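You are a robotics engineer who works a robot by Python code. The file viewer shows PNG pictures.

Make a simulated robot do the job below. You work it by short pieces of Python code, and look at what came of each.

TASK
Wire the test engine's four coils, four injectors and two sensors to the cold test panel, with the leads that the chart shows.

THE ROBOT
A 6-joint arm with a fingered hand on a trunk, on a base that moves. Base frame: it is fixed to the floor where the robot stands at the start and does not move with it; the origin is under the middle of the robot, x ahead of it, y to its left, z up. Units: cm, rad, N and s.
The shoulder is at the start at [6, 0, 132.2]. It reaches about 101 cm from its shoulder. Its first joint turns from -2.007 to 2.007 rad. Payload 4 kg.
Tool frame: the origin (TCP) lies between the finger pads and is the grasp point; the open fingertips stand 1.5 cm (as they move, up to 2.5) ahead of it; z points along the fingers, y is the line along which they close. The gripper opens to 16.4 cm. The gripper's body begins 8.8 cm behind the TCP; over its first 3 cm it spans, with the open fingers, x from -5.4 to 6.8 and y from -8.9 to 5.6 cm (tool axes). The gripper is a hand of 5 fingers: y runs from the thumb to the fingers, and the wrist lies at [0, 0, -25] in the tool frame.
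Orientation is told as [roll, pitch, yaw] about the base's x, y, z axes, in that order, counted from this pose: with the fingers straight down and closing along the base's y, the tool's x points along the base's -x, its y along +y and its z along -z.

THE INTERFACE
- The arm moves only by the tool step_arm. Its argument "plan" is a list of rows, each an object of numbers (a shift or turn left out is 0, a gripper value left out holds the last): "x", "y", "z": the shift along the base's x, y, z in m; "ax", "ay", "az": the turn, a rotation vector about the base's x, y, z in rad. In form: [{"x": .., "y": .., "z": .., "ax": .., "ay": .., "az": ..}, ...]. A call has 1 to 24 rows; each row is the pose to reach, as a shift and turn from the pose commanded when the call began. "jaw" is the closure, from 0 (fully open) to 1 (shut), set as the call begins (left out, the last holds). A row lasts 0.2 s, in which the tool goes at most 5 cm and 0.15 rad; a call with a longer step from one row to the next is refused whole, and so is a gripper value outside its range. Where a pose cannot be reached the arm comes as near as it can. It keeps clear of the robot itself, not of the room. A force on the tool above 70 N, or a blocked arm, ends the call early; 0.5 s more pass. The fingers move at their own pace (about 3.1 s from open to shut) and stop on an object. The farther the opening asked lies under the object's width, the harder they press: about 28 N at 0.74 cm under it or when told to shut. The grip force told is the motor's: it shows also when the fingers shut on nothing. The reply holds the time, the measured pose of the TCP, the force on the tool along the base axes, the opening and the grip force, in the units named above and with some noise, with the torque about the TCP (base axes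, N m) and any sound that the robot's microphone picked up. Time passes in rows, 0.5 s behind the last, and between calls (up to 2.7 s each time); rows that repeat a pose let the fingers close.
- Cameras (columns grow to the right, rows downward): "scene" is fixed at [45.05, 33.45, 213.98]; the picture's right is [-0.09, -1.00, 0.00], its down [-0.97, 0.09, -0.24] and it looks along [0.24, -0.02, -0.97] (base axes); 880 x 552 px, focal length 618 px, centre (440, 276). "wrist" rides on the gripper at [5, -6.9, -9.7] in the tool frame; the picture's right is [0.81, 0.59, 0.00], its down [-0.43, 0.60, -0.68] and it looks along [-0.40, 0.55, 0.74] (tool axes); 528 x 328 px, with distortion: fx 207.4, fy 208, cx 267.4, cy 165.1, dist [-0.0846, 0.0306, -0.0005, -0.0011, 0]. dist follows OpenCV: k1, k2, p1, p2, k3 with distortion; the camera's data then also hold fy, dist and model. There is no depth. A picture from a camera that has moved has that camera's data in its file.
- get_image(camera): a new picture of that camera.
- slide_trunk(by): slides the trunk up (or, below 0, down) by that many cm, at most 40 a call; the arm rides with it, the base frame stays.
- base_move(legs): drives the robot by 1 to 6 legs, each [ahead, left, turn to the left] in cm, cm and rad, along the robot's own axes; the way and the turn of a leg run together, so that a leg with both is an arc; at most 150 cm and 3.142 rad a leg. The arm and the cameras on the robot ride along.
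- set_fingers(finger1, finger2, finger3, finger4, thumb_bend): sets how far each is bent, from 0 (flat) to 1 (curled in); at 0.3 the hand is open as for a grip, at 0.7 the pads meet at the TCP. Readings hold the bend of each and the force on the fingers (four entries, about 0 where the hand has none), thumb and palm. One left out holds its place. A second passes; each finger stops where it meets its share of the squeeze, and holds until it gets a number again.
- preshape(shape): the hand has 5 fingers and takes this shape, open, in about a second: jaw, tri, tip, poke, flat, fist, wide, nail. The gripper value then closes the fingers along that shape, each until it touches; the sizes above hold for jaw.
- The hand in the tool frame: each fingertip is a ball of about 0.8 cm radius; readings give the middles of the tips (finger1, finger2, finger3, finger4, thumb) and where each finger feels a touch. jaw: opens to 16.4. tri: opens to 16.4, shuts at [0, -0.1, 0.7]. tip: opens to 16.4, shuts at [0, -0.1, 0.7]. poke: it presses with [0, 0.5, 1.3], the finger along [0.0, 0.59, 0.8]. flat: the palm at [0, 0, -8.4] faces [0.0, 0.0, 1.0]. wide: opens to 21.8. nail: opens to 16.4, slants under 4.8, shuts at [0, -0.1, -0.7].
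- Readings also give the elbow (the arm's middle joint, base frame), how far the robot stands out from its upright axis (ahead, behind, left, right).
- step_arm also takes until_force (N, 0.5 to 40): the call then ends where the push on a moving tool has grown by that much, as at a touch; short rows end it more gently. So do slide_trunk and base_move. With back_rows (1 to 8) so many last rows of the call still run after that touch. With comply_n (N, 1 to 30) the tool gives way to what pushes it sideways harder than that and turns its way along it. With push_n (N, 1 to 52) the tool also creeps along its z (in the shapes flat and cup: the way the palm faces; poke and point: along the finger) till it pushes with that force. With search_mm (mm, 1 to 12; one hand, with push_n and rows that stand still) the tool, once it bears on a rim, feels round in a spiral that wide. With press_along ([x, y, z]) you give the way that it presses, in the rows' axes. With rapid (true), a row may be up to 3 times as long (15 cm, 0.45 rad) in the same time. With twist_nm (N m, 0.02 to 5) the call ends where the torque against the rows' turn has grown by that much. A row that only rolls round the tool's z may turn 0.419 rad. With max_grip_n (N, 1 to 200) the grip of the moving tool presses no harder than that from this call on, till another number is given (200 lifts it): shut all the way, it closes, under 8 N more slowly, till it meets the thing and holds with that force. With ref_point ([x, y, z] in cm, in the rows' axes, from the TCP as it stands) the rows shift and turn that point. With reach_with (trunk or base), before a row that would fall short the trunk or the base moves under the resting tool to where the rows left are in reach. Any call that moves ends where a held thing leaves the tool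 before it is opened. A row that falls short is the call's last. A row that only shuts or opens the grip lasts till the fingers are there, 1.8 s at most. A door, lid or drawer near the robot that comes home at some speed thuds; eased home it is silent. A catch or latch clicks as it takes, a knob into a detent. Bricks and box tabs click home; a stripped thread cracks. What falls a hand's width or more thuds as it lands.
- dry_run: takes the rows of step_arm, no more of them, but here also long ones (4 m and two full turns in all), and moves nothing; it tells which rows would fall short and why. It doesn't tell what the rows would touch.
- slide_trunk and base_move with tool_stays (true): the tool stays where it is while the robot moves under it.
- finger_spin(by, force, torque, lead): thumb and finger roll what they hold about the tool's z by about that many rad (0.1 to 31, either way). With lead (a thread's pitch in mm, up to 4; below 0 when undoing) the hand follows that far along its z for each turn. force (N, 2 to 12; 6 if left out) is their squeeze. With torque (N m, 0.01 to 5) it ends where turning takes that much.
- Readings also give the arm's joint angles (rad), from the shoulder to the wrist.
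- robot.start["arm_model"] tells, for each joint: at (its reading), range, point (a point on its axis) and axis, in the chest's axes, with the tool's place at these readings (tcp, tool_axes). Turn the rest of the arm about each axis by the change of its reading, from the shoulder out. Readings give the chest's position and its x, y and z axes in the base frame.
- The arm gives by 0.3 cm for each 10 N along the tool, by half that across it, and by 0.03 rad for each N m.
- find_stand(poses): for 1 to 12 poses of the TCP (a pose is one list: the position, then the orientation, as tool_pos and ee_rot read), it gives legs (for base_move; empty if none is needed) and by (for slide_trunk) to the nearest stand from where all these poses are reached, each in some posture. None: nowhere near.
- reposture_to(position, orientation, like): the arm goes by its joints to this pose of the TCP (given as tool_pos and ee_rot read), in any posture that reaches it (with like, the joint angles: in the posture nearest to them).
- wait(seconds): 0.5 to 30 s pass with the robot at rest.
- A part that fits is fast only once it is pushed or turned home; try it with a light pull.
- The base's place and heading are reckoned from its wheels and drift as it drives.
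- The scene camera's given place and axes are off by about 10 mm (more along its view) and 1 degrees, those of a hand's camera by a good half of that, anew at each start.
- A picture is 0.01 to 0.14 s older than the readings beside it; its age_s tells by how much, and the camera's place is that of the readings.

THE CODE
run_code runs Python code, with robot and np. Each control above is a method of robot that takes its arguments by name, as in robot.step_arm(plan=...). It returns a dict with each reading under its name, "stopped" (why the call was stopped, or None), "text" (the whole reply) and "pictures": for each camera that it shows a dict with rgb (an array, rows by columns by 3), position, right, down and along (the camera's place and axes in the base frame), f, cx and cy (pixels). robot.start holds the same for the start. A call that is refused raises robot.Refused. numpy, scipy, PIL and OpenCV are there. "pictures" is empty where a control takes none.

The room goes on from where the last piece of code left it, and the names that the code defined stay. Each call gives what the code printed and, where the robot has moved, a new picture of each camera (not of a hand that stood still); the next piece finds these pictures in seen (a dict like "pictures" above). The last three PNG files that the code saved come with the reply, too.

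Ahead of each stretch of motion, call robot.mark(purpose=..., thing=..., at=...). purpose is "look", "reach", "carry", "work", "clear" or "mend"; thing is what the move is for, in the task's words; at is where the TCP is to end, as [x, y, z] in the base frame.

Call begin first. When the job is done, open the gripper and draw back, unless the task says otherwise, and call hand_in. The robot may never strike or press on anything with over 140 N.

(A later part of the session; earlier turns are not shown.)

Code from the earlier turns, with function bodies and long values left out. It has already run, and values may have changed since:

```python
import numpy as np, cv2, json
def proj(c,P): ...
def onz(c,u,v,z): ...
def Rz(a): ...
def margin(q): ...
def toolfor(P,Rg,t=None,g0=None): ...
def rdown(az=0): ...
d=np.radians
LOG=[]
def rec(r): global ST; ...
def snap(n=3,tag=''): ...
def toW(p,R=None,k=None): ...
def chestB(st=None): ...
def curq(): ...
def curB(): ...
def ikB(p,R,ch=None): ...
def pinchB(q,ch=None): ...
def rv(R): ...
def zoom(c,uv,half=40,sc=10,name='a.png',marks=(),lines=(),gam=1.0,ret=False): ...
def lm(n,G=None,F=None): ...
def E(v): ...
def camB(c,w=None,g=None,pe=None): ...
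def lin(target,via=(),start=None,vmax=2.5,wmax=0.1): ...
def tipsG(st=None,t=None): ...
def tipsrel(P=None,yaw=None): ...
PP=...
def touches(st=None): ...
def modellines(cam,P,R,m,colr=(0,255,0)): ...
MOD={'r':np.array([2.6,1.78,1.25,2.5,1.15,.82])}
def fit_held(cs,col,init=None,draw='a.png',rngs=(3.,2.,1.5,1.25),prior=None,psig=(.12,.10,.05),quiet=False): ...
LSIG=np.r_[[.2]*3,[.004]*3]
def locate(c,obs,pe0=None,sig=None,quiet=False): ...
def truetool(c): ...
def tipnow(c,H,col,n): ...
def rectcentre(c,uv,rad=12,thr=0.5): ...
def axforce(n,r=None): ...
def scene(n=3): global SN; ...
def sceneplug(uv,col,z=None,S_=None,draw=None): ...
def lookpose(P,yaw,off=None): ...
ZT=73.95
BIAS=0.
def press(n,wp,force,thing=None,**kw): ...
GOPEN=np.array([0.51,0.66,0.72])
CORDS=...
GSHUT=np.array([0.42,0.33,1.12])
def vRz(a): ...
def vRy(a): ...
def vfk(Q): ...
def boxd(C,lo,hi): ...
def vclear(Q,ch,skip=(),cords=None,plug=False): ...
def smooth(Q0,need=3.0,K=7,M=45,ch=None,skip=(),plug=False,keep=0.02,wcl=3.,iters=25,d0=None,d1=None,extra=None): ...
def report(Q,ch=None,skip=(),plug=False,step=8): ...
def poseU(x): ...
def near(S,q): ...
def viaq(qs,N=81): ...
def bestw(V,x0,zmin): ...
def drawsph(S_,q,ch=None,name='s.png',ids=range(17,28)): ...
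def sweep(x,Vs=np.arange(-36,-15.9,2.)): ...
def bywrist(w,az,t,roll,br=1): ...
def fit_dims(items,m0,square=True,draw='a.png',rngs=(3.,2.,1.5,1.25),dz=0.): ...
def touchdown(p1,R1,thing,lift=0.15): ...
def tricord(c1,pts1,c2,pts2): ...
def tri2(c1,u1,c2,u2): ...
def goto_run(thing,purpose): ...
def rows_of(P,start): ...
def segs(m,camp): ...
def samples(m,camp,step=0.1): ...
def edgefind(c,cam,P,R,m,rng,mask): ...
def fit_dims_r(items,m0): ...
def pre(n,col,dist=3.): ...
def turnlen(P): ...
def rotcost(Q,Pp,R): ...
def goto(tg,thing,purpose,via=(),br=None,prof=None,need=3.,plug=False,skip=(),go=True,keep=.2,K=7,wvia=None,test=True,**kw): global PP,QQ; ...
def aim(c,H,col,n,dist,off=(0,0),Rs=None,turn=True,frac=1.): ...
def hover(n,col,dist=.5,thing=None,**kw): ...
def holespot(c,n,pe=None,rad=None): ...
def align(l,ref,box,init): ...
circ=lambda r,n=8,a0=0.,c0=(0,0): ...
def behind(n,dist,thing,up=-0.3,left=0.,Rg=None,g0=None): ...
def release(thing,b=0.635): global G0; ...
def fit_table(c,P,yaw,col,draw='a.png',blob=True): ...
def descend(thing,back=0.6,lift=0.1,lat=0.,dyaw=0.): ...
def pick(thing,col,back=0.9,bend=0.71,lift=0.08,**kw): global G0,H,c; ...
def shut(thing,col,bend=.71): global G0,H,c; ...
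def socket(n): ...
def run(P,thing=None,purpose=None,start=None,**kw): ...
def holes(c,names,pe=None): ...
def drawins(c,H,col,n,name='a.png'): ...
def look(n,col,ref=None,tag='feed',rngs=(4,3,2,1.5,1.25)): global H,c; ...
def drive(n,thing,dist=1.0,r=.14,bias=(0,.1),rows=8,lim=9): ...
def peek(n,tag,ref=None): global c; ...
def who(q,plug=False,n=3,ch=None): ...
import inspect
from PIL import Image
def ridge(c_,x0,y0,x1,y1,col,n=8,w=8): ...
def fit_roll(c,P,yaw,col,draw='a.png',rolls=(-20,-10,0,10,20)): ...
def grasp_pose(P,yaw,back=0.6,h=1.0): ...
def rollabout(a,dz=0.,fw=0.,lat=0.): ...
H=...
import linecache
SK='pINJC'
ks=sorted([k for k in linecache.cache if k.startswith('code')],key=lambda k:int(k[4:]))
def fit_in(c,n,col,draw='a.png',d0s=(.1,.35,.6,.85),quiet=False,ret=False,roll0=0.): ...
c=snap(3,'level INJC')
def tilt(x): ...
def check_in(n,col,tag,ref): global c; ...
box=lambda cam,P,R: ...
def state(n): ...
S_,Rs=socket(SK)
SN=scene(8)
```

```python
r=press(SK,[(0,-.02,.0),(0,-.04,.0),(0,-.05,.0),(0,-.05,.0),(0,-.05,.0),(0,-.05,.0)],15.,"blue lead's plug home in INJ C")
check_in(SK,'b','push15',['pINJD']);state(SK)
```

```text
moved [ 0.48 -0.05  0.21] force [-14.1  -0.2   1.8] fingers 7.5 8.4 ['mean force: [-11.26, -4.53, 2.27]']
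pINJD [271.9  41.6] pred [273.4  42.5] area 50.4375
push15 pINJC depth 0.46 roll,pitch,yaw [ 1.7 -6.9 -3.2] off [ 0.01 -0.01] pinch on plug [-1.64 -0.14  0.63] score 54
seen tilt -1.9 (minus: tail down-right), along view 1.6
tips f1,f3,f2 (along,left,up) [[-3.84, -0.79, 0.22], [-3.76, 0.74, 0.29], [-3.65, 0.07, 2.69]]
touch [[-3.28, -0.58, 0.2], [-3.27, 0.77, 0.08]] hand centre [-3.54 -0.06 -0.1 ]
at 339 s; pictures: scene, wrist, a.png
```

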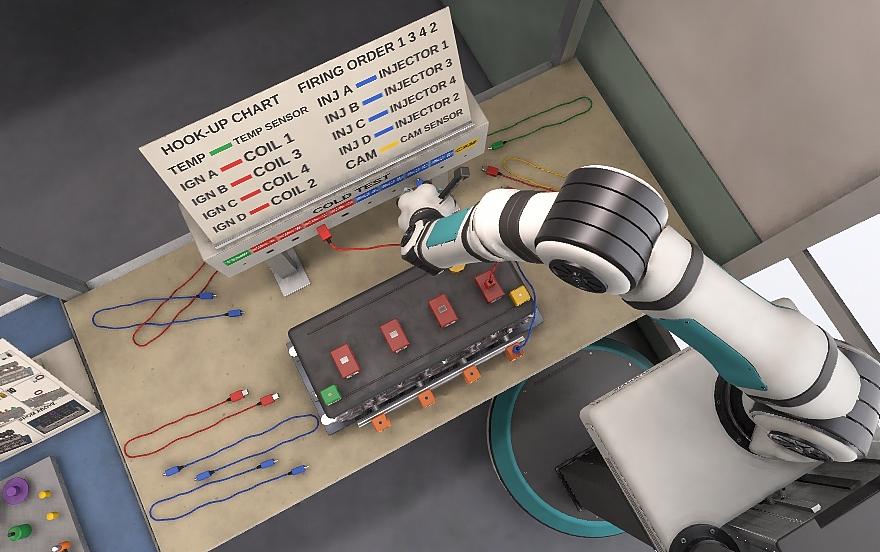

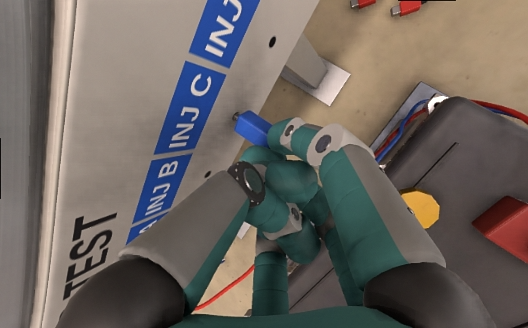

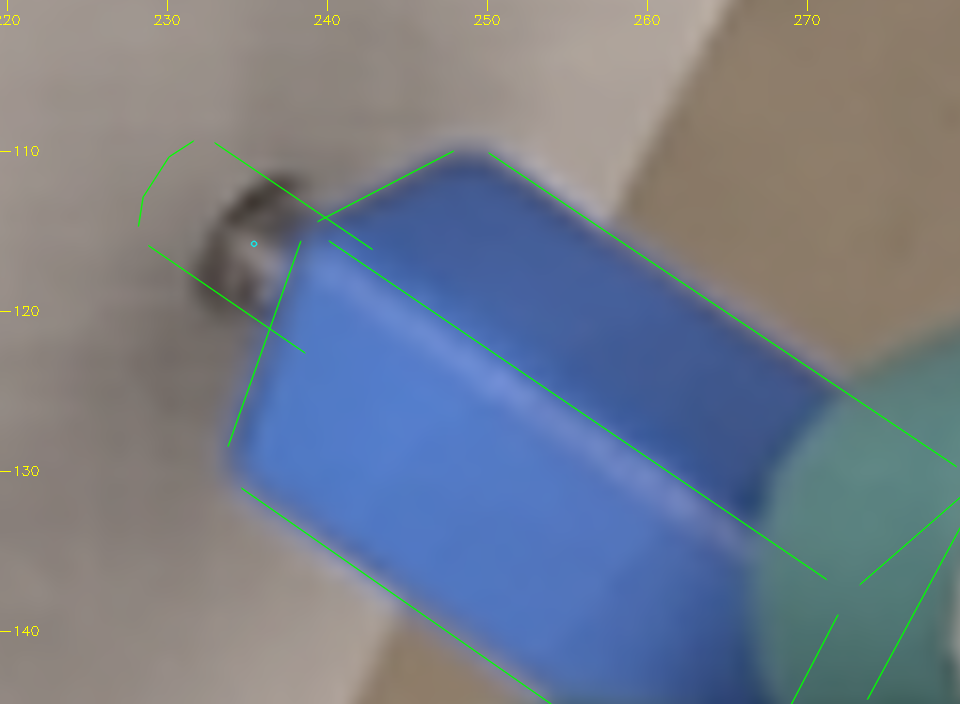

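```python
r=press(SK,[(0,0,.1),(0,0,.2),(0,0,.28),(0,0,.35),(0,0,.35),(0,0,.35)],15.,"blue lead's plug home in INJ C")
check_in(SK,'b','push15b',['pINJD']);state(SK)
```

```text
moved [ 0.09 -0.02 -0.07] force [-14.   -1.5  -0.5] fingers 8.0 7.7 ['mean force: [-12.55, -6.63, -0.69]', 'heard: snap']
pINJD [273.9  43.4] pred [272.4  42.7] area 47.875
push15b pINJC depth 0.94 roll,pitch,yaw [-0.7 -1.3 -1.8] off [ 0.01 -0.03] pinch on plug [-1.63 -0.11  0.59] score 48
seen tilt 0.6 (minus: tail down-right), along view 6.8
tips f1,f3,f2 (along,left,up) [[-3.25, -0.86, 0.58], [-3.25, 0.74, 0.57], [-3.49, 0.04, 2.66]]
touch [[-2.74, -0.61, 0.24], [-2.76, 0.69, 0.55]] hand centre [-3.4  -0.1  -0.09]
at 341 s; pictures: scene, wrist, a.png
```

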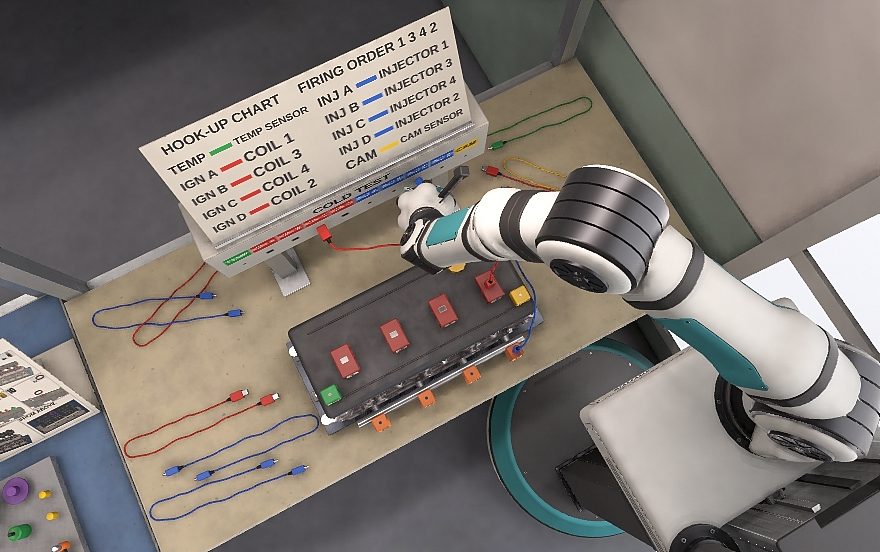

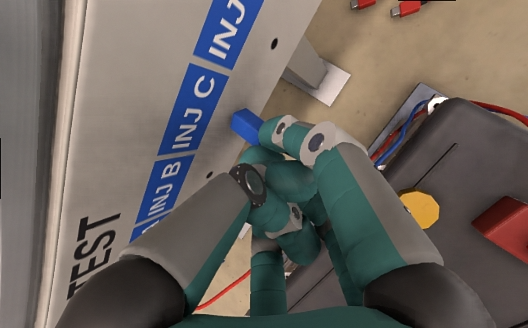

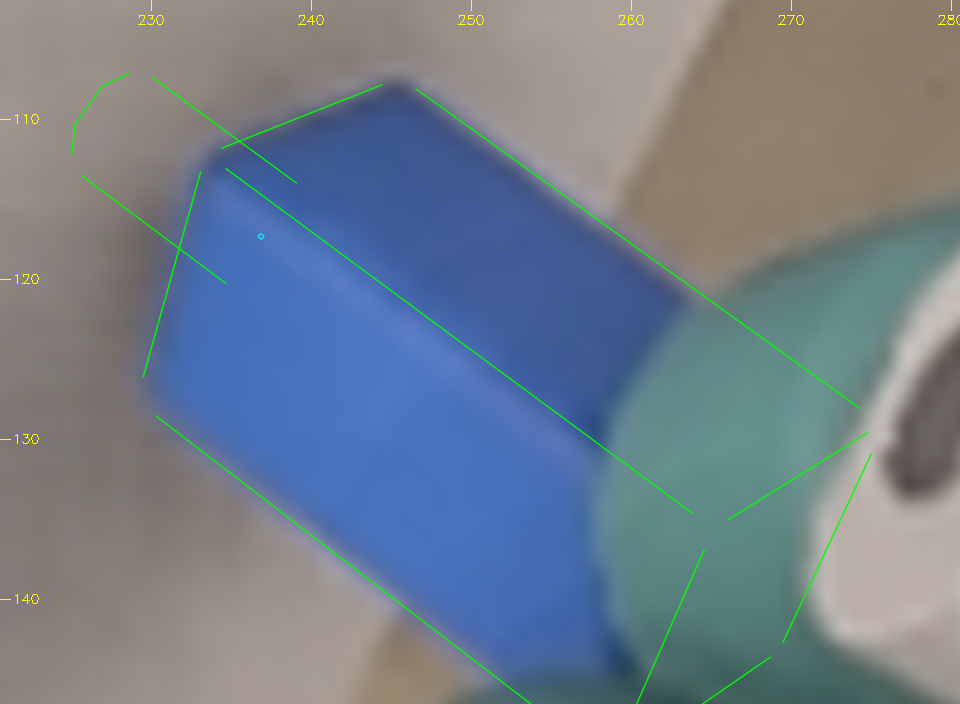

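```python
p0,R0=curB();Rs=socket(SK)[1]
r=run([(p0-Rs[:,0]*.55,R0)],"blue lead's plug in INJ C","clear");print(r['finger forces'])
release("blue lead's plug in INJ C",0.62);print(ST['bend'])
pe=c['pe'];c=snap(3,'done INJC');c['pe']=pe;SN=scene()
Image.fromarray((255*(c['rgb']/255.)**.7).astype(np.uint8)).resize((1320,820),Image.LANCZOS).save('w.png')
for uv in[(511,191),(492,171)]: sceneplug(uv,'r')
```

```text
[1.5, 0.1, 0.9, 0.0, 0.0, 0.0]
fingers [0.0, 0.1, 0.1, 0.1, 0.1, 0.1] []
[0.62, 0.81, 0.62, 0.91, 1.0]
scene plug [102.43 -26.2   74.75] yaw 38
scene plug [102.43 -26.2   74.75] yaw 38
at 343 s; pictures: scene, wrist, w.png
```

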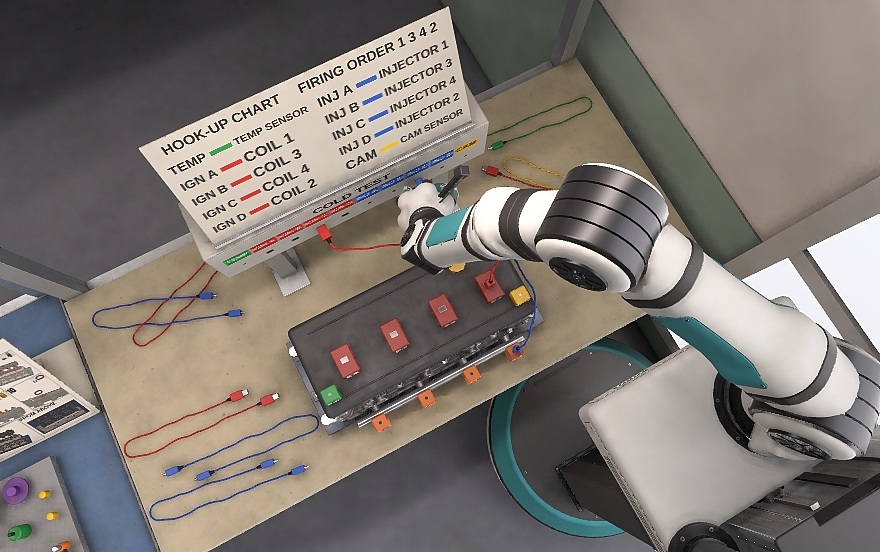

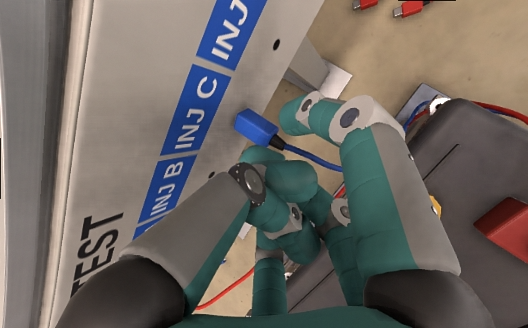

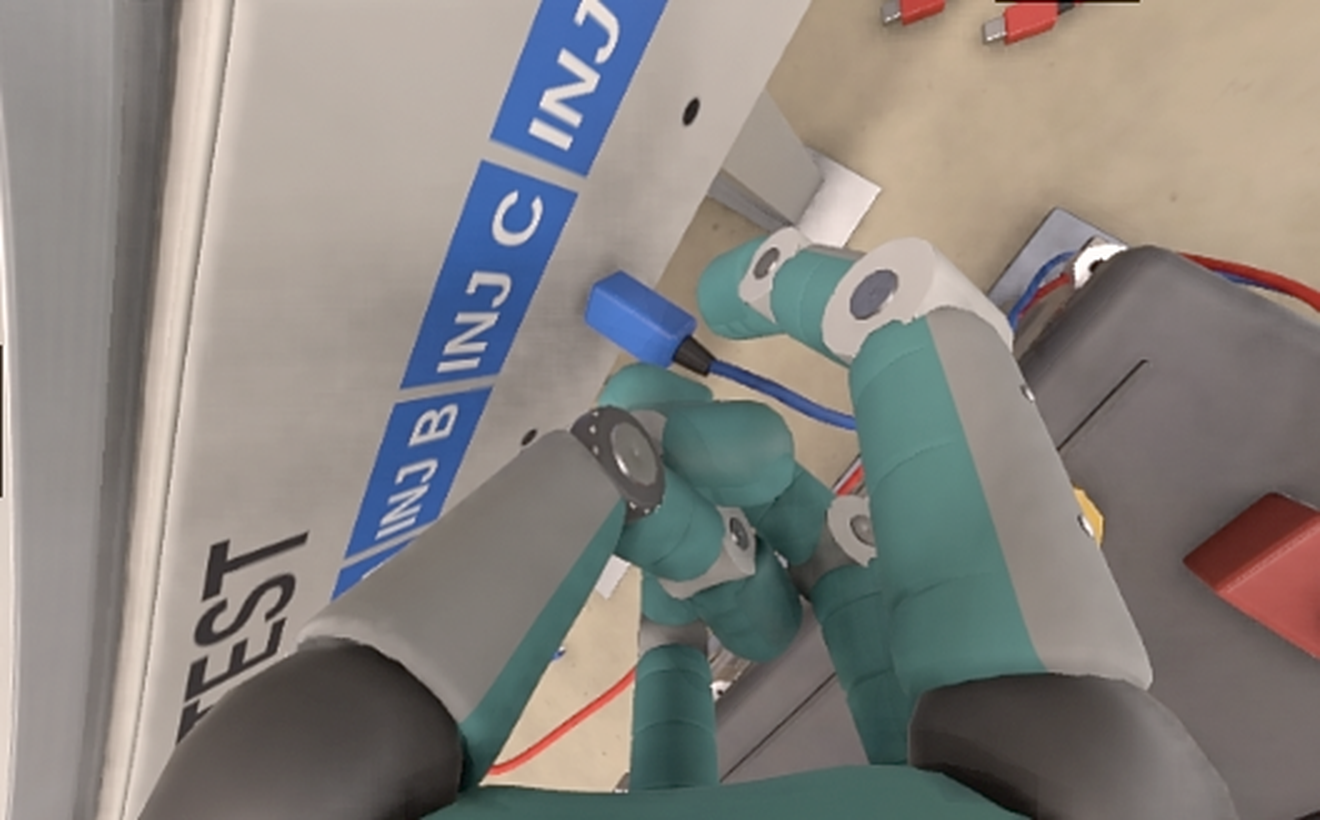

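```python
CORDS['B4']=np.array([[60.9,-7.9,85.2],[61,-8,91],[63,-12,92],[67,-17,90],[76,-17,89],[85,-16.5,89],[87,-13,91],[88,-7,99],[89.5,-4.8,103.5],[92.5,-4.3,105],[97.5,-4.3,105]])
G0=GOPEN.copy();ch0=chestB()
def chz(z): return (np.array([ch0[0][0],ch0[0][1],z]),ch0[1])
def opts(P,Rg,ch,skip=('table',),g0=None,t=None):
    return [(q.round(2).tolist(),round(margin(q),2),round(float(vclear(q,ch,skip)[0].min()),1)) for q in ikB(*toolfor(P,Rg,t,g0=g0),ch) if margin(q)>.03]
for z in(145,140,136,132):
    ch=chz(z);print('chest',z)
    print(' B',opts((101.8,-26.8,75.1),Rz(d(44)),ch));print(' A',opts((95.2,-28,75.1),Rz(d(43)),ch),opts((94,-26,75.1),Rz(d(-10)),ch))
    print(' Y1',opts((84.6,-48.1,75.1),Rz(d(-137)),ch),'Y2',opts((77.9,-49.2,75.1),Rz(d(-137)),ch))
    print(' c3',[(az,opts(lm('c3')+[0,0,3],rdown(d(az)),ch,('coil3',))) for az in(0,180)],'IGNB',opts(lm('pIGNB')-[3,0,0],np.eye(3),ch))
```

```text
chest 145
 B [([0.22, 1.91, 0.73, 1.4, 0.53, 1.53], 0.7, 9.1), ([0.22, 1.91, 0.73, -1.74, -0.53, -1.61], 0.7, 9.1)]
 A [([0.27, 1.78, 1.09, 1.75, 0.54, 1.09], 0.87, 7.1), ([0.27, 1.78, 1.09, -1.39, -0.54, -2.05], 0.87, 7.1)] [([-0.04, 1.72, 1.33, 0.27, -0.55, -2.55], 0.45, 2.6)]
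 Y1 [] Y2 [([0.27, 1.86, 0.86, -0.68, 0.93, 0.18], 0.48, 18.9), ([0.27, 1.86, 0.86, 2.46, -0.93, -2.96], 0.04, 18.9)]
 c3 [(0, [([-1.05, 1.18, 2.09, -2.15, 0.99, -2.37], 0.42, 4.5), ([-1.05, 1.18, 2.09, 0.99, -0.99, 0.77], 0.42, 4.5)]), (180, [])] IGNB [([-0.83, 1.2, 1.23, -1.12, 0.52, -0.72], 0.89, 1.0), ([-0.83, 1.2, 1.23, 2.02, -0.52, 2.42], 0.58, 1.0)]
chest 140
 B [([0.22, 1.71, 1.0, 1.52, 0.52, 1.4], 0.89, 9.1), ([0.22, 1.71, 1.0, -1.62, -0.52, -1.75], 0.89, 9.1)]
 A [([0.27, 1.62, 1.28, 1.81, 0.55, 1.02], 0.86, 7.1), ([0.27, 1.62, 1.28, -1.33, -0.55, -2.12], 0.86, 7.1)] [([-0.04, 1.57, 1.5, 0.26, -0.58, -2.54], 0.46, 2.6)]
 Y1 [([0.22, 1.83, 0.7, -0.58, 1.09, 0.08], 0.32, 14.6)] Y2 [([0.27, 1.68, 1.09, -0.71, 0.89, 0.22], 0.52, 18.9), ([0.27, 1.68, 1.09, 2.44, -0.89, -2.92], 0.08, 18.9)]
 c3 [(0, [([-1.05, 1.03, 2.2, -2.13, 0.97, -2.42], 0.37, 4.5), ([-1.05, 1.03, 2.2, 1.01, -0.97, 0.72], 0.37, 4.5)]), (180, [])] IGNB [([-0.83, 1.09, 1.3, -1.05, 0.54, -0.8], 0.87, 1.0), ([-0.83, 1.09, 1.3, 2.09, -0.54, 2.35], 0.66, 1.0)]
chest 136
 B [([0.22, 1.58, 1.15, 1.56, 0.52, 1.35], 0.89, 9.1), ([0.22, 1.58, 1.15, -1.58, -0.52, -1.79], 0.89, 9.1)]
 A [([0.27, 1.5, 1.41, 1.83, 0.55, 1.0], 0.86, 7.1), ([0.27, 1.5, 1.41, -1.32, -0.55, -2.14], 0.86, 7.1)] [([-0.04, 1.45, 1.62, 0.25, -0.58, -2.54], 0.46, 2.6)]
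 Y1 [([0.22, 1.68, 0.91, -0.6, 1.05, 0.11], 0.36, 19.9)] Y2 [([0.27, 1.55, 1.23, -0.72, 0.88, 0.24], 0.54, 18.9), ([0.27, 1.55, 1.23, 2.43, -0.88, -2.9], 0.1, 18.9)]
 c3 [(0, [([-1.05, 0.9, 2.27, -2.1, 0.94, -2.47], 0.29, 4.5), ([-1.05, 0.9, 2.27, 1.04, -0.94, 0.67], 0.29, 4.5)]), (180, [])] IGNB [([-0.83, 1.01, 1.33, -0.99, 0.57, -0.87], 0.85, 1.0), ([-0.83, 1.01, 1.33, 2.15, -0.57, 2.27], 0.72, 1.0)]
chest 132
 B [([0.22, 1.47, 1.27, 1.57, 0.52, 1.33], 0.89, 9.1), ([0.22, 1.47, 1.27, -1.57, -0.52, -1.81], 0.89, 9.1)]
 A [([0.27, 1.39, 1.52, 1.82, 0.55, 1.01], 0.86, 7.1), ([0.27, 1.39, 1.52, -1.32, -0.55, -2.13], 0.86, 7.1)] [([-0.04, 1.34, 1.73, 0.26, -0.58, -2.54], 0.46, 2.6)]
 Y1 [([0.22, 1.55, 1.06, -0.61, 1.03, 0.12], 0.38, 19.9)] Y2 [([0.27, 1.44, 1.35, -0.72, 0.88, 0.24], 0.54, 18.9), ([0.27, 1.44, 1.35, 2.42, -0.88, -2.9], 0.1, 18.9)]
 c3 [(0, [([-1.05, 0.77, 2.34, -2.05, 0.91, -2.55], 0.23, 4.5), ([-1.05, 0.77, 2.34, 1.09, -0.91, 0.59], 0.23, 4.5)]), (180, [])] IGNB [([-0.83, 0.93, 1.36, -0.93, 0.59, -0.94], 0.82, 1.0), ([-0.83, 0.93, 1.36, 2.21, -0.59, 2.2], 0.65, 1.0)]
at 343 s; pictures: none, as the robot has not moved
```

```python
PLUG,PYAW=np.array([102.43,-26.2,74.75]),d(44)
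pm=pinchB(curq());up_=socket('pINJC')[1][:,2]
tg=toolfor(*lookpose(PLUG,PYAW))
goto(tg,"second red lead's first plug","reach",via=[pm+up_*3.5+[-.8,0,0],(89,-13,111),(92,-27,100)],br=0,keep=.6,prof=[(.12,.01)],vmax=4.,wmax=.13,need=3.,test=False)
print(QQ[::16].round(2),len(PP))
```

```text
min clear 0.78 at 0 (sphere 11), margin 0.39, min|j6| 0.00, rows 14
[94, -4, 105]:0.8 [92, -4, 109]:2.4 [90, -9, 111]:3.9 [89, -16, 110]:5.3 [90, -23, 106]:5.3 [92, -27, 100]:6.2 [94, -28, 94]:7.0 [97, -29, 87]:8.0 [99, -29, 80]:4.7
[-0.58  0.98  1.77  1.52 -0.58  2.62] -> [0.27 1.7  1.07 1.56 0.54 1.29] turn [1.01, 0.83]
[[-0.58  0.98  1.77  1.52 -0.58  2.62]
 [-0.47  0.75  1.96  1.65 -0.33  2.28]
 [-0.17  0.68  2.08  1.69 -0.04  1.87]
 [ 0.12  0.93  1.91  1.73  0.21  1.47]
 [ 0.22  1.25  1.62  1.7   0.39  1.28]
 [ 0.27  1.7   1.07  1.56  0.54  1.29]] 15
at 343 s; pictures: none, as the robot has not moved
```

```python
def go(thing,purpose):
    idx=np.unique(np.linspace(0,len(PP)-1,min(24,len(PP))).round().astype(int));t=robot.dry_run(plan=rows_of([PP[i] for i in idx],curB()))['text'].split('\n')[0]
    if not t.startswith('every row'): print('!!',t[:400]);return None
    return goto_run(thing,purpose)
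r=go("second red lead's first plug","reach")
c=snap(4,'look R2B');PLUG,PYAW=fit_table(c,PLUG,PYAW,'r')
```

```text
at [0.27 1.7  1.07 1.56 0.54 1.29] off [ 0.16  0.2  -0.14] fingers 0.0 0.0 []
flat fit [102.41 -26.13  74.58] yaw 43.2 n 68 med 0.13
table fit [102.43 -26.24] yaw 43.2 n 124 med 0.11
at 348 s; pictures: scene, wrist, a.png
```

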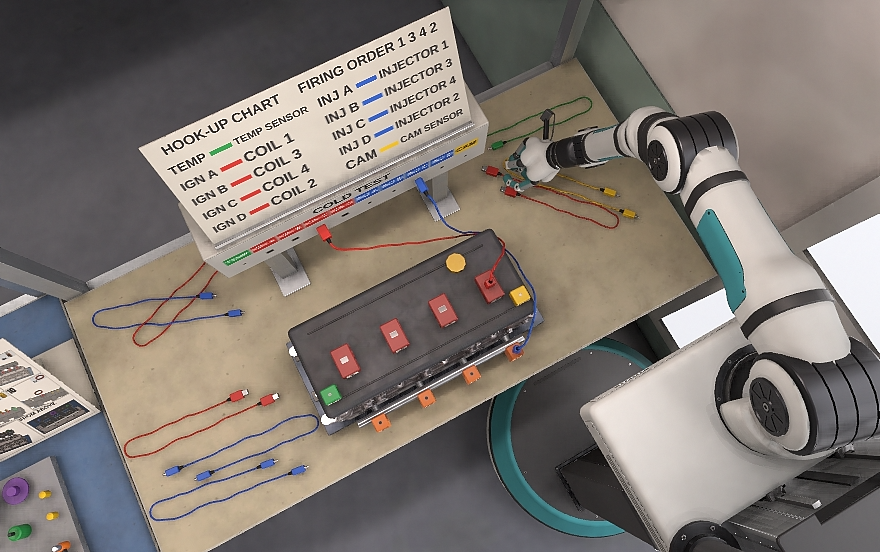

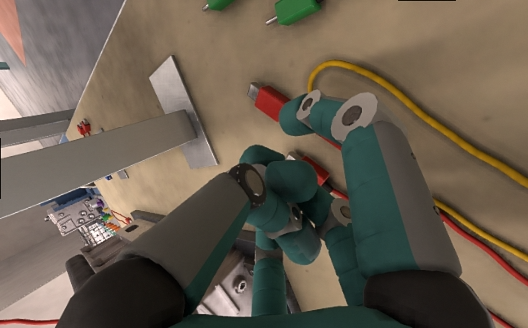

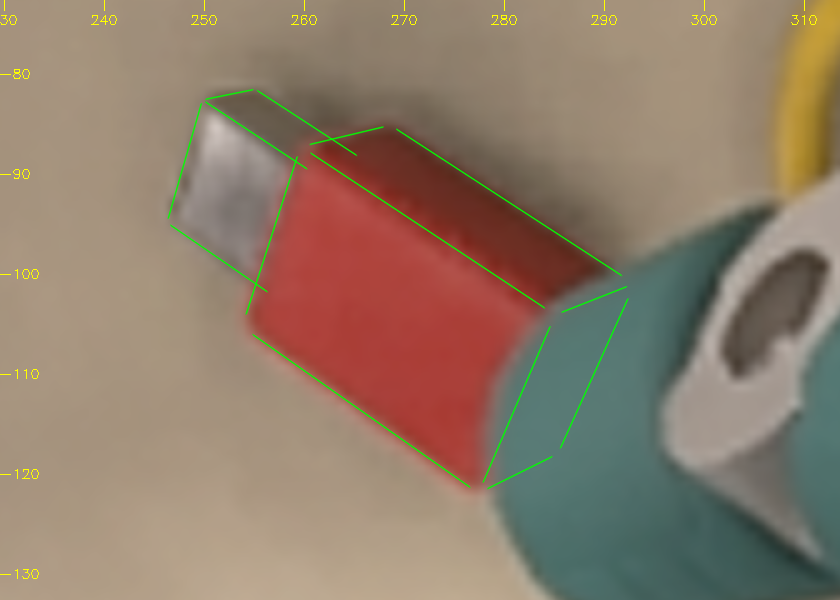

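```python
cam=camB(c)
for uv in[(310,92),(311,78),(318,67),(335,63),(360,71)]:
    P_=onz(cam,*uv,ZT+.3);print(uv,((P_-PLUG)@Rz(PYAW)).round(1))
zoom(scene(),(515,170),(40,30),12,'s.png',gam=.7)
```

```text
(310, 92) [-2.4 -2.3 -0.5]
(311, 78) [-2.  -3.3 -0.5]
(318, 67) [-2.1 -4.2 -0.5]
(335, 63) [-3.1 -5.  -0.5]
(360, 71) [-4.9 -5.3 -0.5]
at 348 s; pictures: s.png
```

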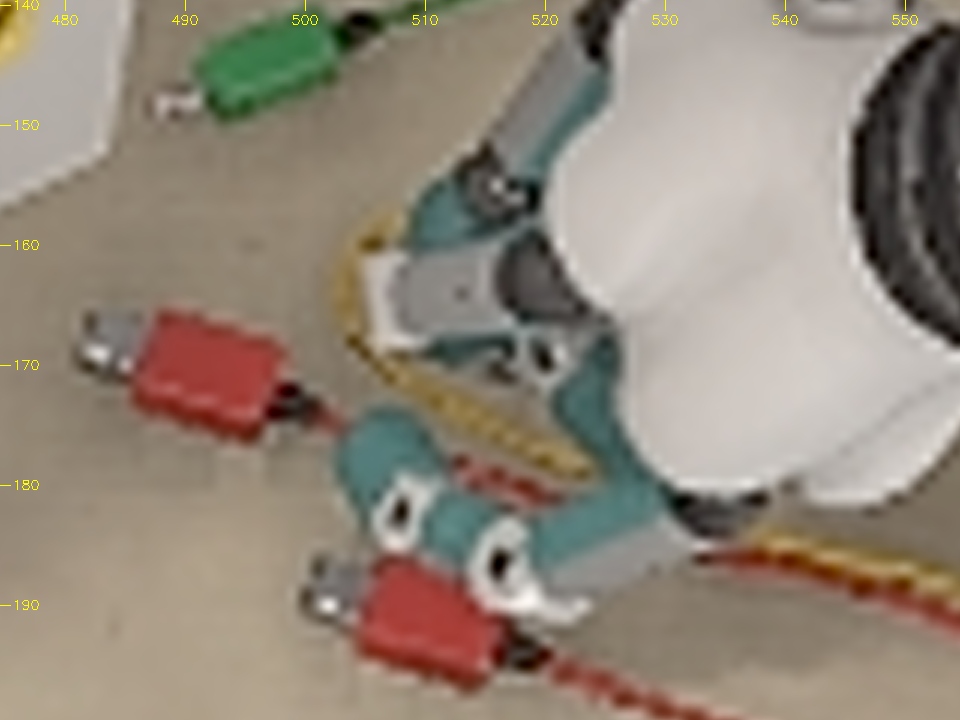

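```python
def astride(thing,back=1.0,h=1.05,dyaw=0.,lat=0.):
    yw=PYAW+dyaw;Pc=PLUG+Rz(yw)@[0,lat,0];tg=grasp_pose(Pc,yw,back,h=h);p1,R1=tg
    r=run(lin(tg,via=[p1+Rz(yw)@[-0.6,0,1.5]],vmax=1.8),thing,"reach");q=tipsrel()
    for k in range(2):
        m=q.mean(0);e=np.array([-back-m[0],lat-m[1],h-m[2]]);touch=max(ST['finger forces'][0],ST['finger forces'][2])>.35
        if touch: e[2]=.2
        if abs(e[0])<.3 and abs(e[1])<.28 and abs(e[2])<.17 and not touch: return q
        p,R=curB();r=run([(p+Rz(yw)@np.clip(e,-.5,.5),R)],thing,"reach");q=tipsrel()
    return q
def shut(thing,col,bend=.715):
    global c,H,G0
    r=rec(robot.set_fingers(finger1=bend,finger3=bend));print('bend',r['bend'][0:3:2],'fingers',r['finger forces'][:4]);tipsrel()
    c=snap(3,'held '+thing);G0=np.array(tipsG()[0]);H=fit_held(c,col,rngs=(4,3,2,1.5,1.25),psig=(.15,.12,.07))
def pick(thing,col,bend=.715,**kw):
    q=astride(thing,**kw)
    if q[:,2].max()>1.35 or abs(q[:,1].mean())>.4 or max(ST['finger forces'][0],ST['finger forces'][2])>.35: print('!! not closing',ST['finger forces']);return
    shut(thing,col,bend)
WHAT="second red lead's first plug"
pick(WHAT,'r',bend=.70)
```

```text
tips f1,f3 (fwd,left,above table) [[-0.96, -2.41, 1.1], [-1.07, 2.29, 1.04]]
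bend [0.64, 0.64] fingers [5.9, 0.1, 6.0, 0.1]
tips f1,f3 (fwd,left,above table) [[-0.53, -1.49, 1.08], [-0.63, 1.51, 1.15]]
held: centre [ 0.72 -0.   -0.19] roll,pitch,yaw [-0.1  0.5 -0. ] sd [1.5 1.1 0.8] tip [ 3.32 -0.   -0.22] score 51
at 351 s; pictures: scene, wrist, a.png
```

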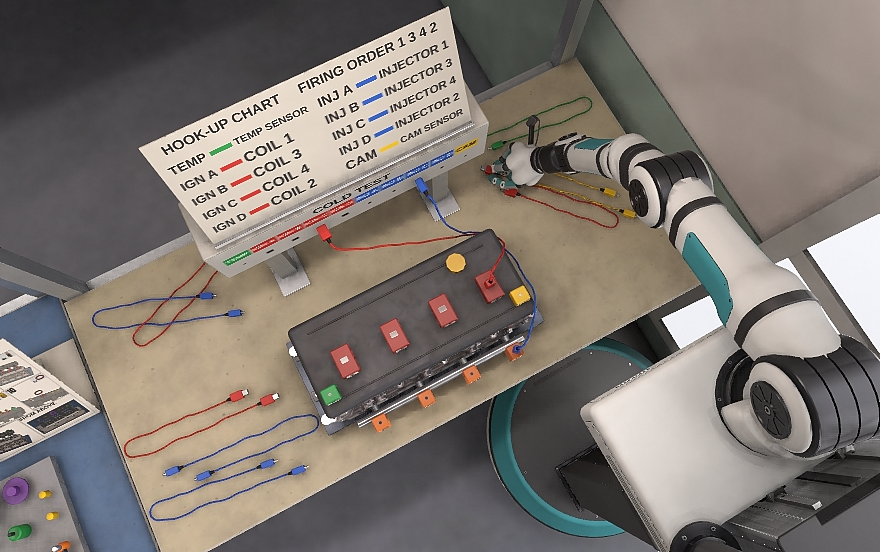

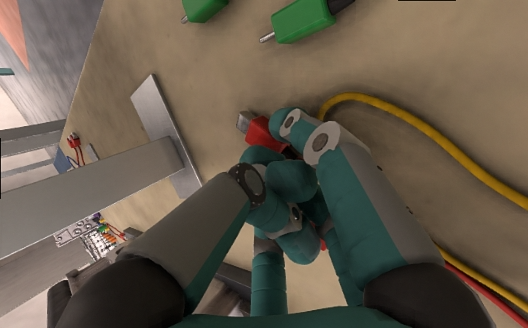

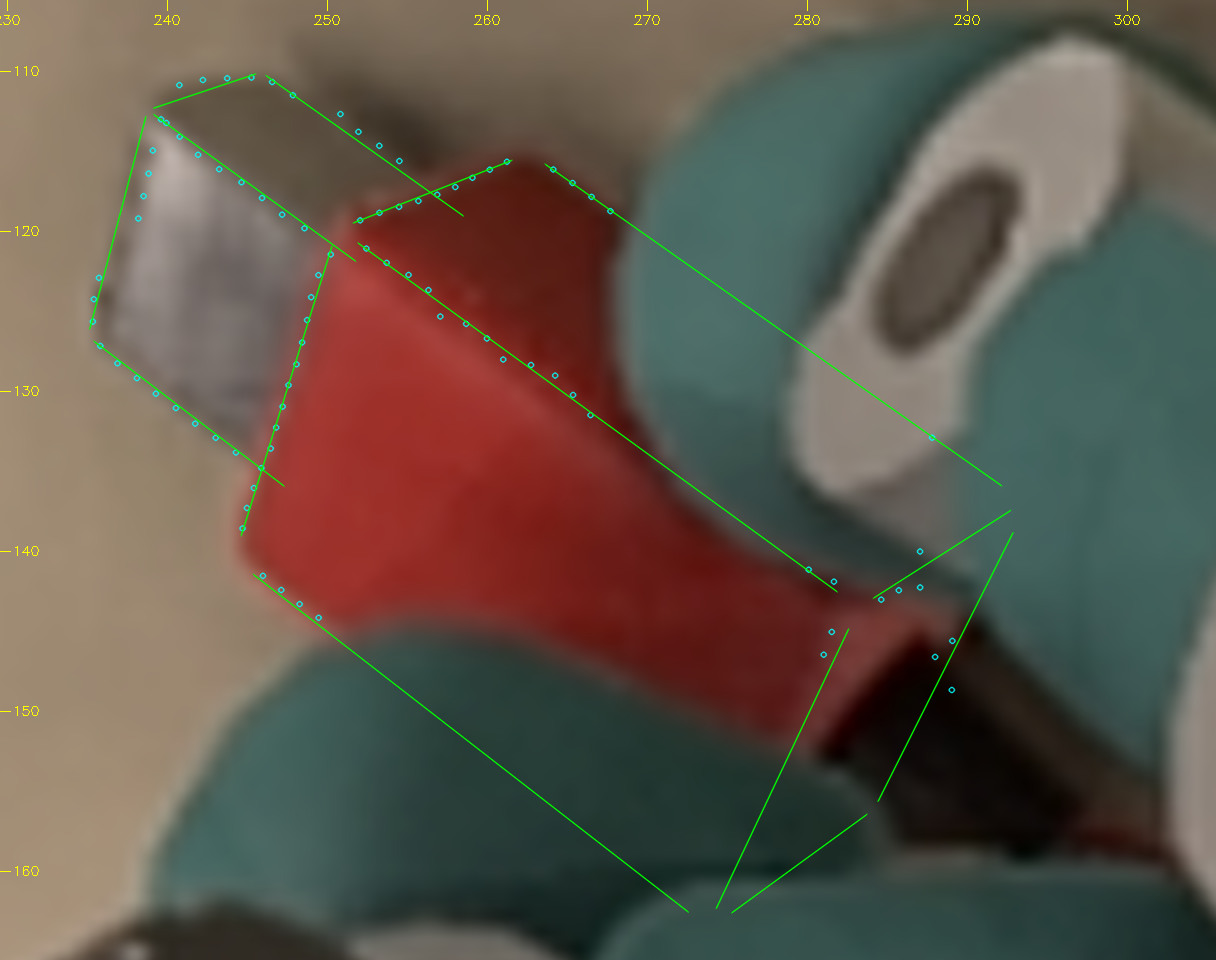

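```python
SK='c3';pm=pinchB(curq());tg=pre(SK,'r',3.)
goto(tg,WHAT,"carry",via=[pm+[-.8,-.8,6],(93,-27,100),(82,-11,112),(75.3,1,108.5)],br=1,keep=.4,prof=[(.1,.01),(.88,.98)],plug=True,K=8,vmax=4.,wmax=.13,need=3.,test=False)
print(QQ[::16].round(2),len(PP))
```

```text
min clear 0.17 at 0 (sphere 0), margin 0.23, min|j6| 0.01, rows 21
[102, -26, 75]:0.2 [101, -27, 82]:3.3 [98, -27, 91]:5.8 [93, -27, 100]:2.9 [89, -23, 107]:3.0 [84, -15, 111]:7.1 [79, -6, 111]:7.5 [76, 0, 109]:6.9 [74, 3, 103]:3.4
[0.22 1.9  0.76 1.44 0.53 1.5 ] -> [-1.06  1.06  2.17  1.02 -0.98  0.73] turn [2.65, 2.61]
[[ 0.22  1.9   0.76  1.44  0.53  1.5 ]
 [ 0.17  1.4   1.35  1.31  0.34  1.16]
 [ 0.07  0.93  1.88  1.16  0.11  0.92]
 [-0.31  0.61  2.25  1.12 -0.24  0.84]
 [-0.81  0.68  2.32  1.13 -0.63  0.81]
 [-1.06  1.06  2.17  1.02 -0.98  0.73]] 22
at 351 s; pictures: none, as the robot has not moved
```

```python
r=go(WHAT,"carry")
c=snap(4,'pre c3');H=fit_held(c,'r',init=H,draw=None,rngs=(4,3,2,1.5,1.25));locate(c,holes(c,['c3']));tipnow(c,H,'r',SK);drawins(c,H,'r',SK)
```

```text
at [-1.06  1.07  2.17  1.02 -0.98  0.74] off [-0.02  0.19 -0.07] fingers 5.9 5.9 []
held: centre [ 0.77 -0.06 -0.3 ] roll,pitch,yaw [-3.4 -1.1 -3.2] sd [1.6 1.3 0.8] tip [ 3.37 -0.2  -0.25] score 52
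c3 [211.  100.7] pred [211.5 100. ] area 128.875
pose error [ 0.04  0.05 -0.  ] [ 0.01 -0.01  0.  ] res [ 0. -0.]
tip in socket frame (along,left,up) [-3.01 -0.42 -0.17] roll,pitch,yaw [-3.  -0.9 -3.3]
at 356 s; pictures: scene, wrist, a.png
```

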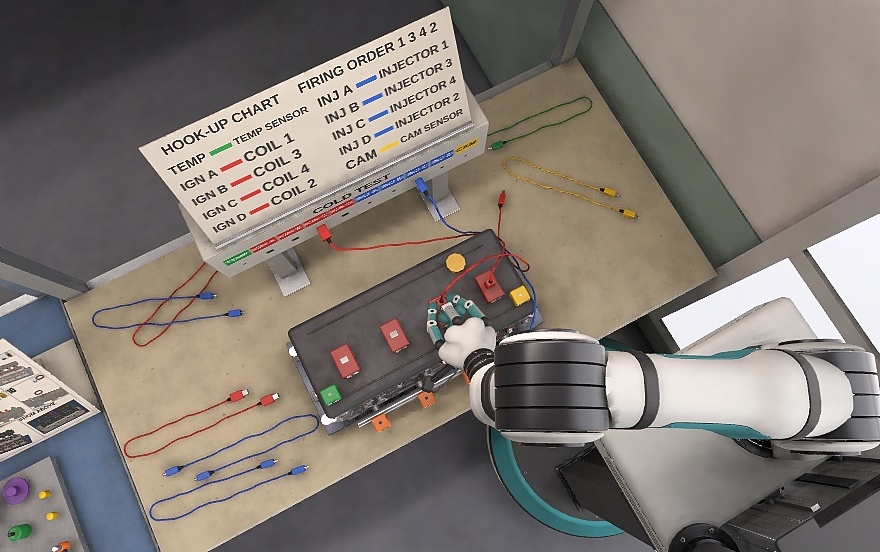

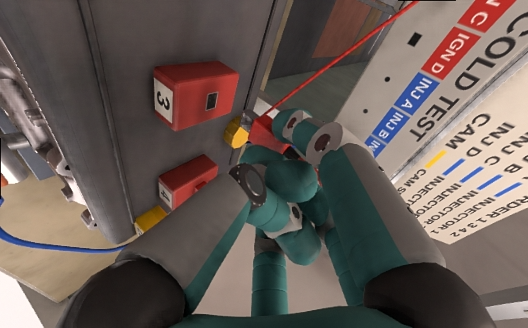

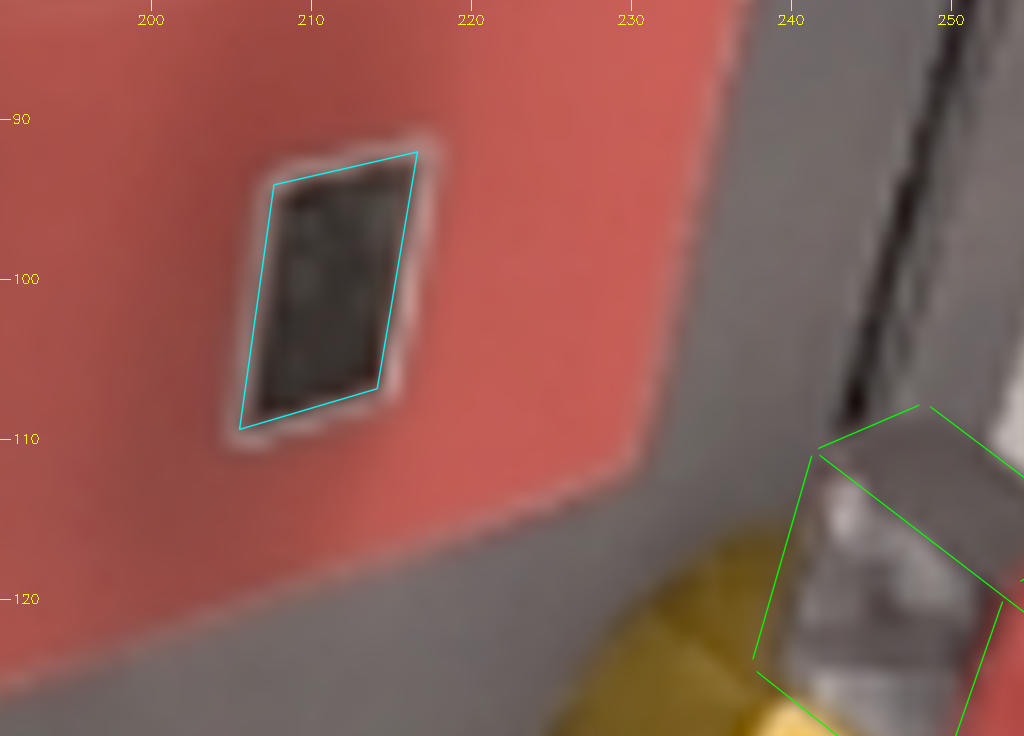

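```python
r=hover(SK,'r',dist=.5,thing=WHAT);print(r['finger forces'][0:3:2])
e,a=look(SK,'r',ref=None,tag='hover')
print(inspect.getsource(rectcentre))
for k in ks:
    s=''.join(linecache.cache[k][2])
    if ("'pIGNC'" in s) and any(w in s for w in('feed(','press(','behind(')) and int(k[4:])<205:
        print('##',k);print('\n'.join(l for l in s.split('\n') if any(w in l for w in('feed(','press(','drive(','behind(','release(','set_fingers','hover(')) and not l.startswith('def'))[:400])
```

```text
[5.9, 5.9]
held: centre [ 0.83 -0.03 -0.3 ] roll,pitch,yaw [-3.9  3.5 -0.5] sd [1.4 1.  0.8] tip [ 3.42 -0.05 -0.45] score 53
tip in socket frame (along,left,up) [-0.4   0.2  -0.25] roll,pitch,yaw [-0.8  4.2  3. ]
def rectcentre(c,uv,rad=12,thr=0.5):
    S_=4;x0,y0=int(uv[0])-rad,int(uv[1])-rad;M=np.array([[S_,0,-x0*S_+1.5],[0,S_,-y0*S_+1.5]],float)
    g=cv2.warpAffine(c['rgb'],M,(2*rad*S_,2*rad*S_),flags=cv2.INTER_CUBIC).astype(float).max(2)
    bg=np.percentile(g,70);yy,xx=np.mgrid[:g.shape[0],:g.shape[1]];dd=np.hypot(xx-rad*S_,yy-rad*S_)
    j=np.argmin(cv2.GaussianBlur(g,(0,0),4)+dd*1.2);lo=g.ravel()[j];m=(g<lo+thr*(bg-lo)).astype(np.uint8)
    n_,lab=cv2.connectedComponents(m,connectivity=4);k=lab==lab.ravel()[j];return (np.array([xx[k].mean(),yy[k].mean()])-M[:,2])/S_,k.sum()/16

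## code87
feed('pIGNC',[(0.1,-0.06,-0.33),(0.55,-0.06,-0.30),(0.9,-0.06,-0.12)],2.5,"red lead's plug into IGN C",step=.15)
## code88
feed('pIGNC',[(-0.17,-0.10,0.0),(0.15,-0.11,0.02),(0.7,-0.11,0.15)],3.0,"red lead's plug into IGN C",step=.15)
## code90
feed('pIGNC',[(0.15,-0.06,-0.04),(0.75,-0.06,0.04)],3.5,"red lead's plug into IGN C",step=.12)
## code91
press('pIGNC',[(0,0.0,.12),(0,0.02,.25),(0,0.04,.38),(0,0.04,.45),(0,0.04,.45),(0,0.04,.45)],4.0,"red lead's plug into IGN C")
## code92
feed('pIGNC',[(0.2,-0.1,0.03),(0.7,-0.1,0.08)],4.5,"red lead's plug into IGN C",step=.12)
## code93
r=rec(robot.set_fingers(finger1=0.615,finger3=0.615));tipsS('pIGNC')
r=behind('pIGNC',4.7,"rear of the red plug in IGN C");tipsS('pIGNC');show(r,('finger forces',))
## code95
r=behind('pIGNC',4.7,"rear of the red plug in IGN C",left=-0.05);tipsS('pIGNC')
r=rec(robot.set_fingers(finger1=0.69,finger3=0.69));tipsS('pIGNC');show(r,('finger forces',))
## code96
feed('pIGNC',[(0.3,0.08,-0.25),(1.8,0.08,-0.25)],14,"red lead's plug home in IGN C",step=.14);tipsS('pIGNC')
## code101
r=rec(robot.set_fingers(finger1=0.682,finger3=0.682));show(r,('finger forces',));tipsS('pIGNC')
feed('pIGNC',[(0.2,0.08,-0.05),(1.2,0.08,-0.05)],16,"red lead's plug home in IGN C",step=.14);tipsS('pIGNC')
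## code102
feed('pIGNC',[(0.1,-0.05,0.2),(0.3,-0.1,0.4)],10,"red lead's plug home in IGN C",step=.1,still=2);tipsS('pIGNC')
at 358 s; pictures: scene, wrist, a.png
```

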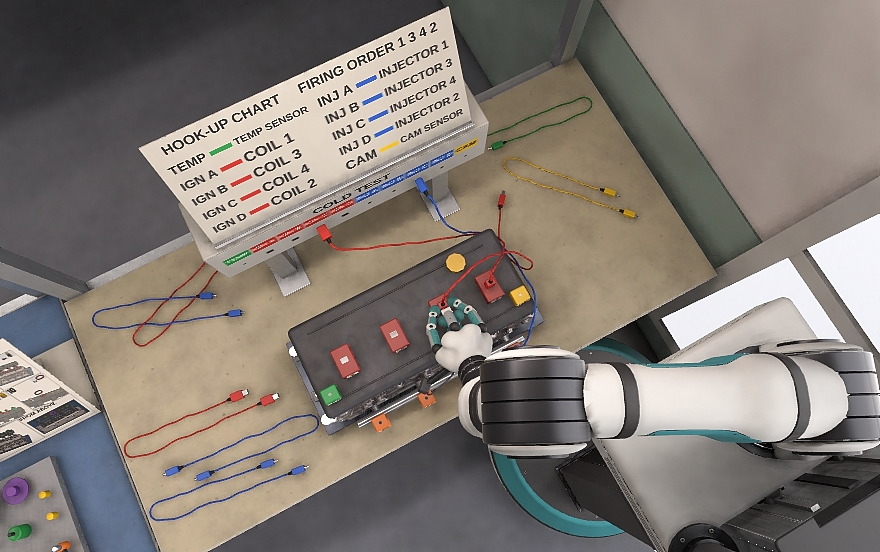

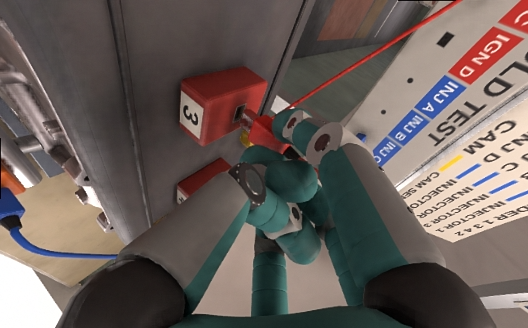

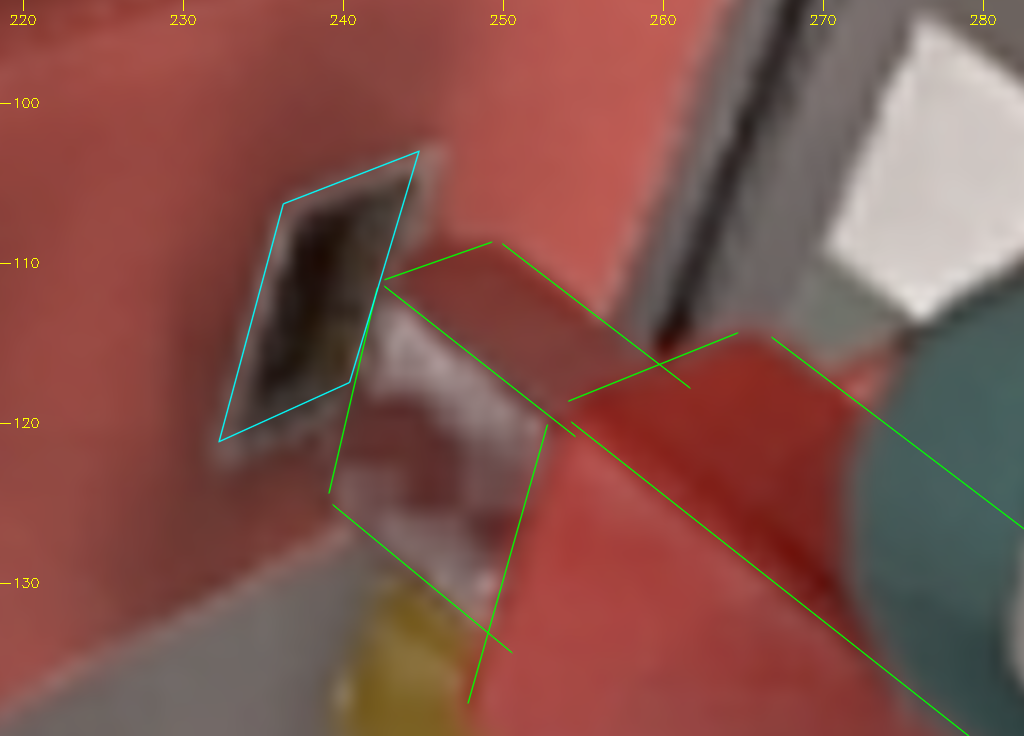

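```python
H=fit_held([LOG[-2],c],'r',init=H,draw=None,rngs=(2,1.5,1.25),psig=(.12,.10,.012))
locate(c,{'c3':(239.0,112.4)},c['pe'],sig=np.r_[[.06]*3,LSIG[3:]],quiet=True)
e,a=tipnow(c,H,'r',SK);drawins(c,H,'r',SK);print(tipsG()[1][[0,2]].round(2),touches(ST))
```

```text
held: centre [ 0.82 -0.02 -0.31] roll,pitch,yaw [-3.2  4.2 -0.2] sd [1.5 1.  0.5] tip [ 3.41 -0.03 -0.5 ] score 48
tip in socket frame (along,left,up) [-0.36  0.23 -0.27] roll,pitch,yaw [-0.1  4.9  3.3]
[[-0.01 -1.47 -0.02]
 [ 0.01  1.47  0.02]] [[1.2, 0.03, 1.07], None, [-0.51, 1.16, 1.09], None, None]
at 358 s; pictures: a.png
```

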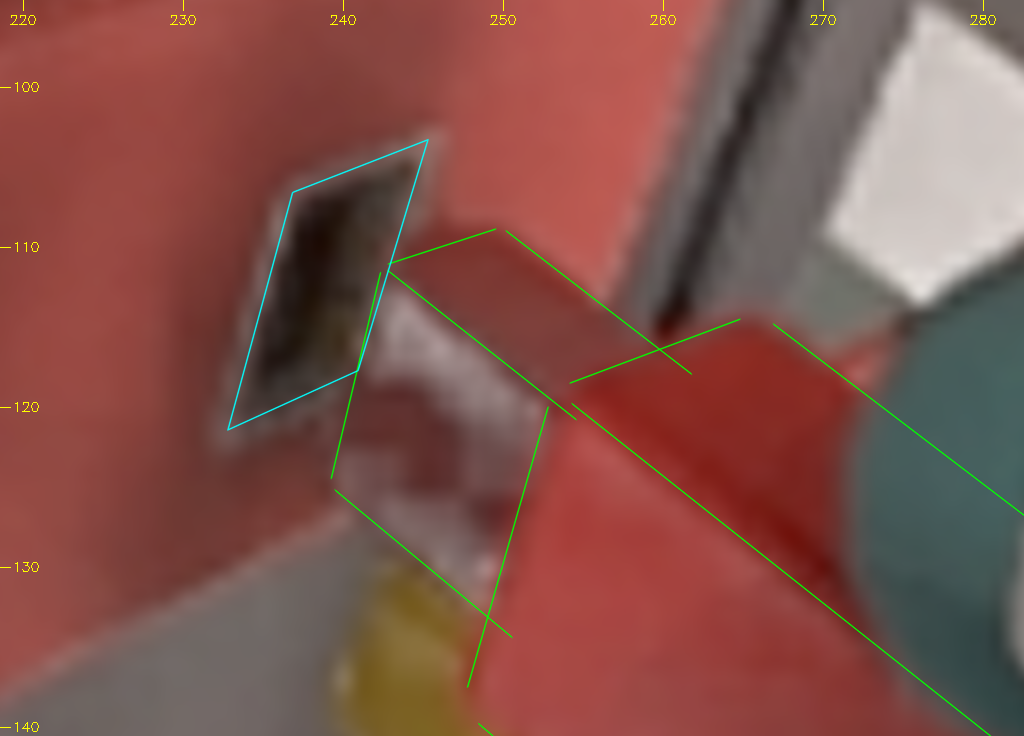

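```python
def enter(n,col,thing,depth=.75,lim=3.,frac=.7,dist=.25,off=(0,0)):
    tg=aim(c,H,col,n,dist,frac=frac,off=off);Rs=socket(n)[1];p0,R0=curB();k=int(np.ceil((depth+dist)/.14))
    P=[(p0+(tg[0]-p0)*.6-Rs[:,0]*.03,E(.6*rv(tg[1]@R0.T))@R0),tg]+[(tg[0]+Rs[:,0]*(depth+dist)*(j+1)/k,tg[1]) for j in range(k)]
    robot.mark(purpose="work",thing=thing,at=[float(v) for v in toW(P[-1][0])])
    r=rec(robot.step_arm(plan=rows_of(P,(p0,R0)),until_force=lim))
    print('to target',(Rs.T@(curB()[0]-tg[0])).round(2),'force',axforce(n).round(1),'fingers',r['finger forces'][0:3:2],r['stopped'] and r['stopped'][:40])
enter(SK,'r',"red plug into coil 3",depth=.8,lim=3.5,off=(.04,-.04))
x=check_in(SK,'r','enter',None);state(SK)
```

```text
to target [ 0.68 -0.07 -0.09] force [-0.7  0.3 -0.2] fingers [5.7, 5.8] stopped in row 10: the force on the tool
enter c3 depth 0.47 roll,pitch,yaw [ -1.2 -13.6  -6.5] off [-0.02 -0.01] pinch on plug [-0.78 -0.41  0.91] score 35
seen tilt -3.5 (minus: tail down-right), along view -5.7
tips f1,f3,f2 (along,left,up) [[-3.01, -1.64, 0.05], [-3.06, 1.41, 0.31], [-3.16, -0.34, 2.91]]
touch [[-3.04, -1.04, 0.15], [-3.13, 0.92, 0.25]] hand centre [-2.95 -0.3   0.27]
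at 361 s; pictures: scene, wrist, a.png
```

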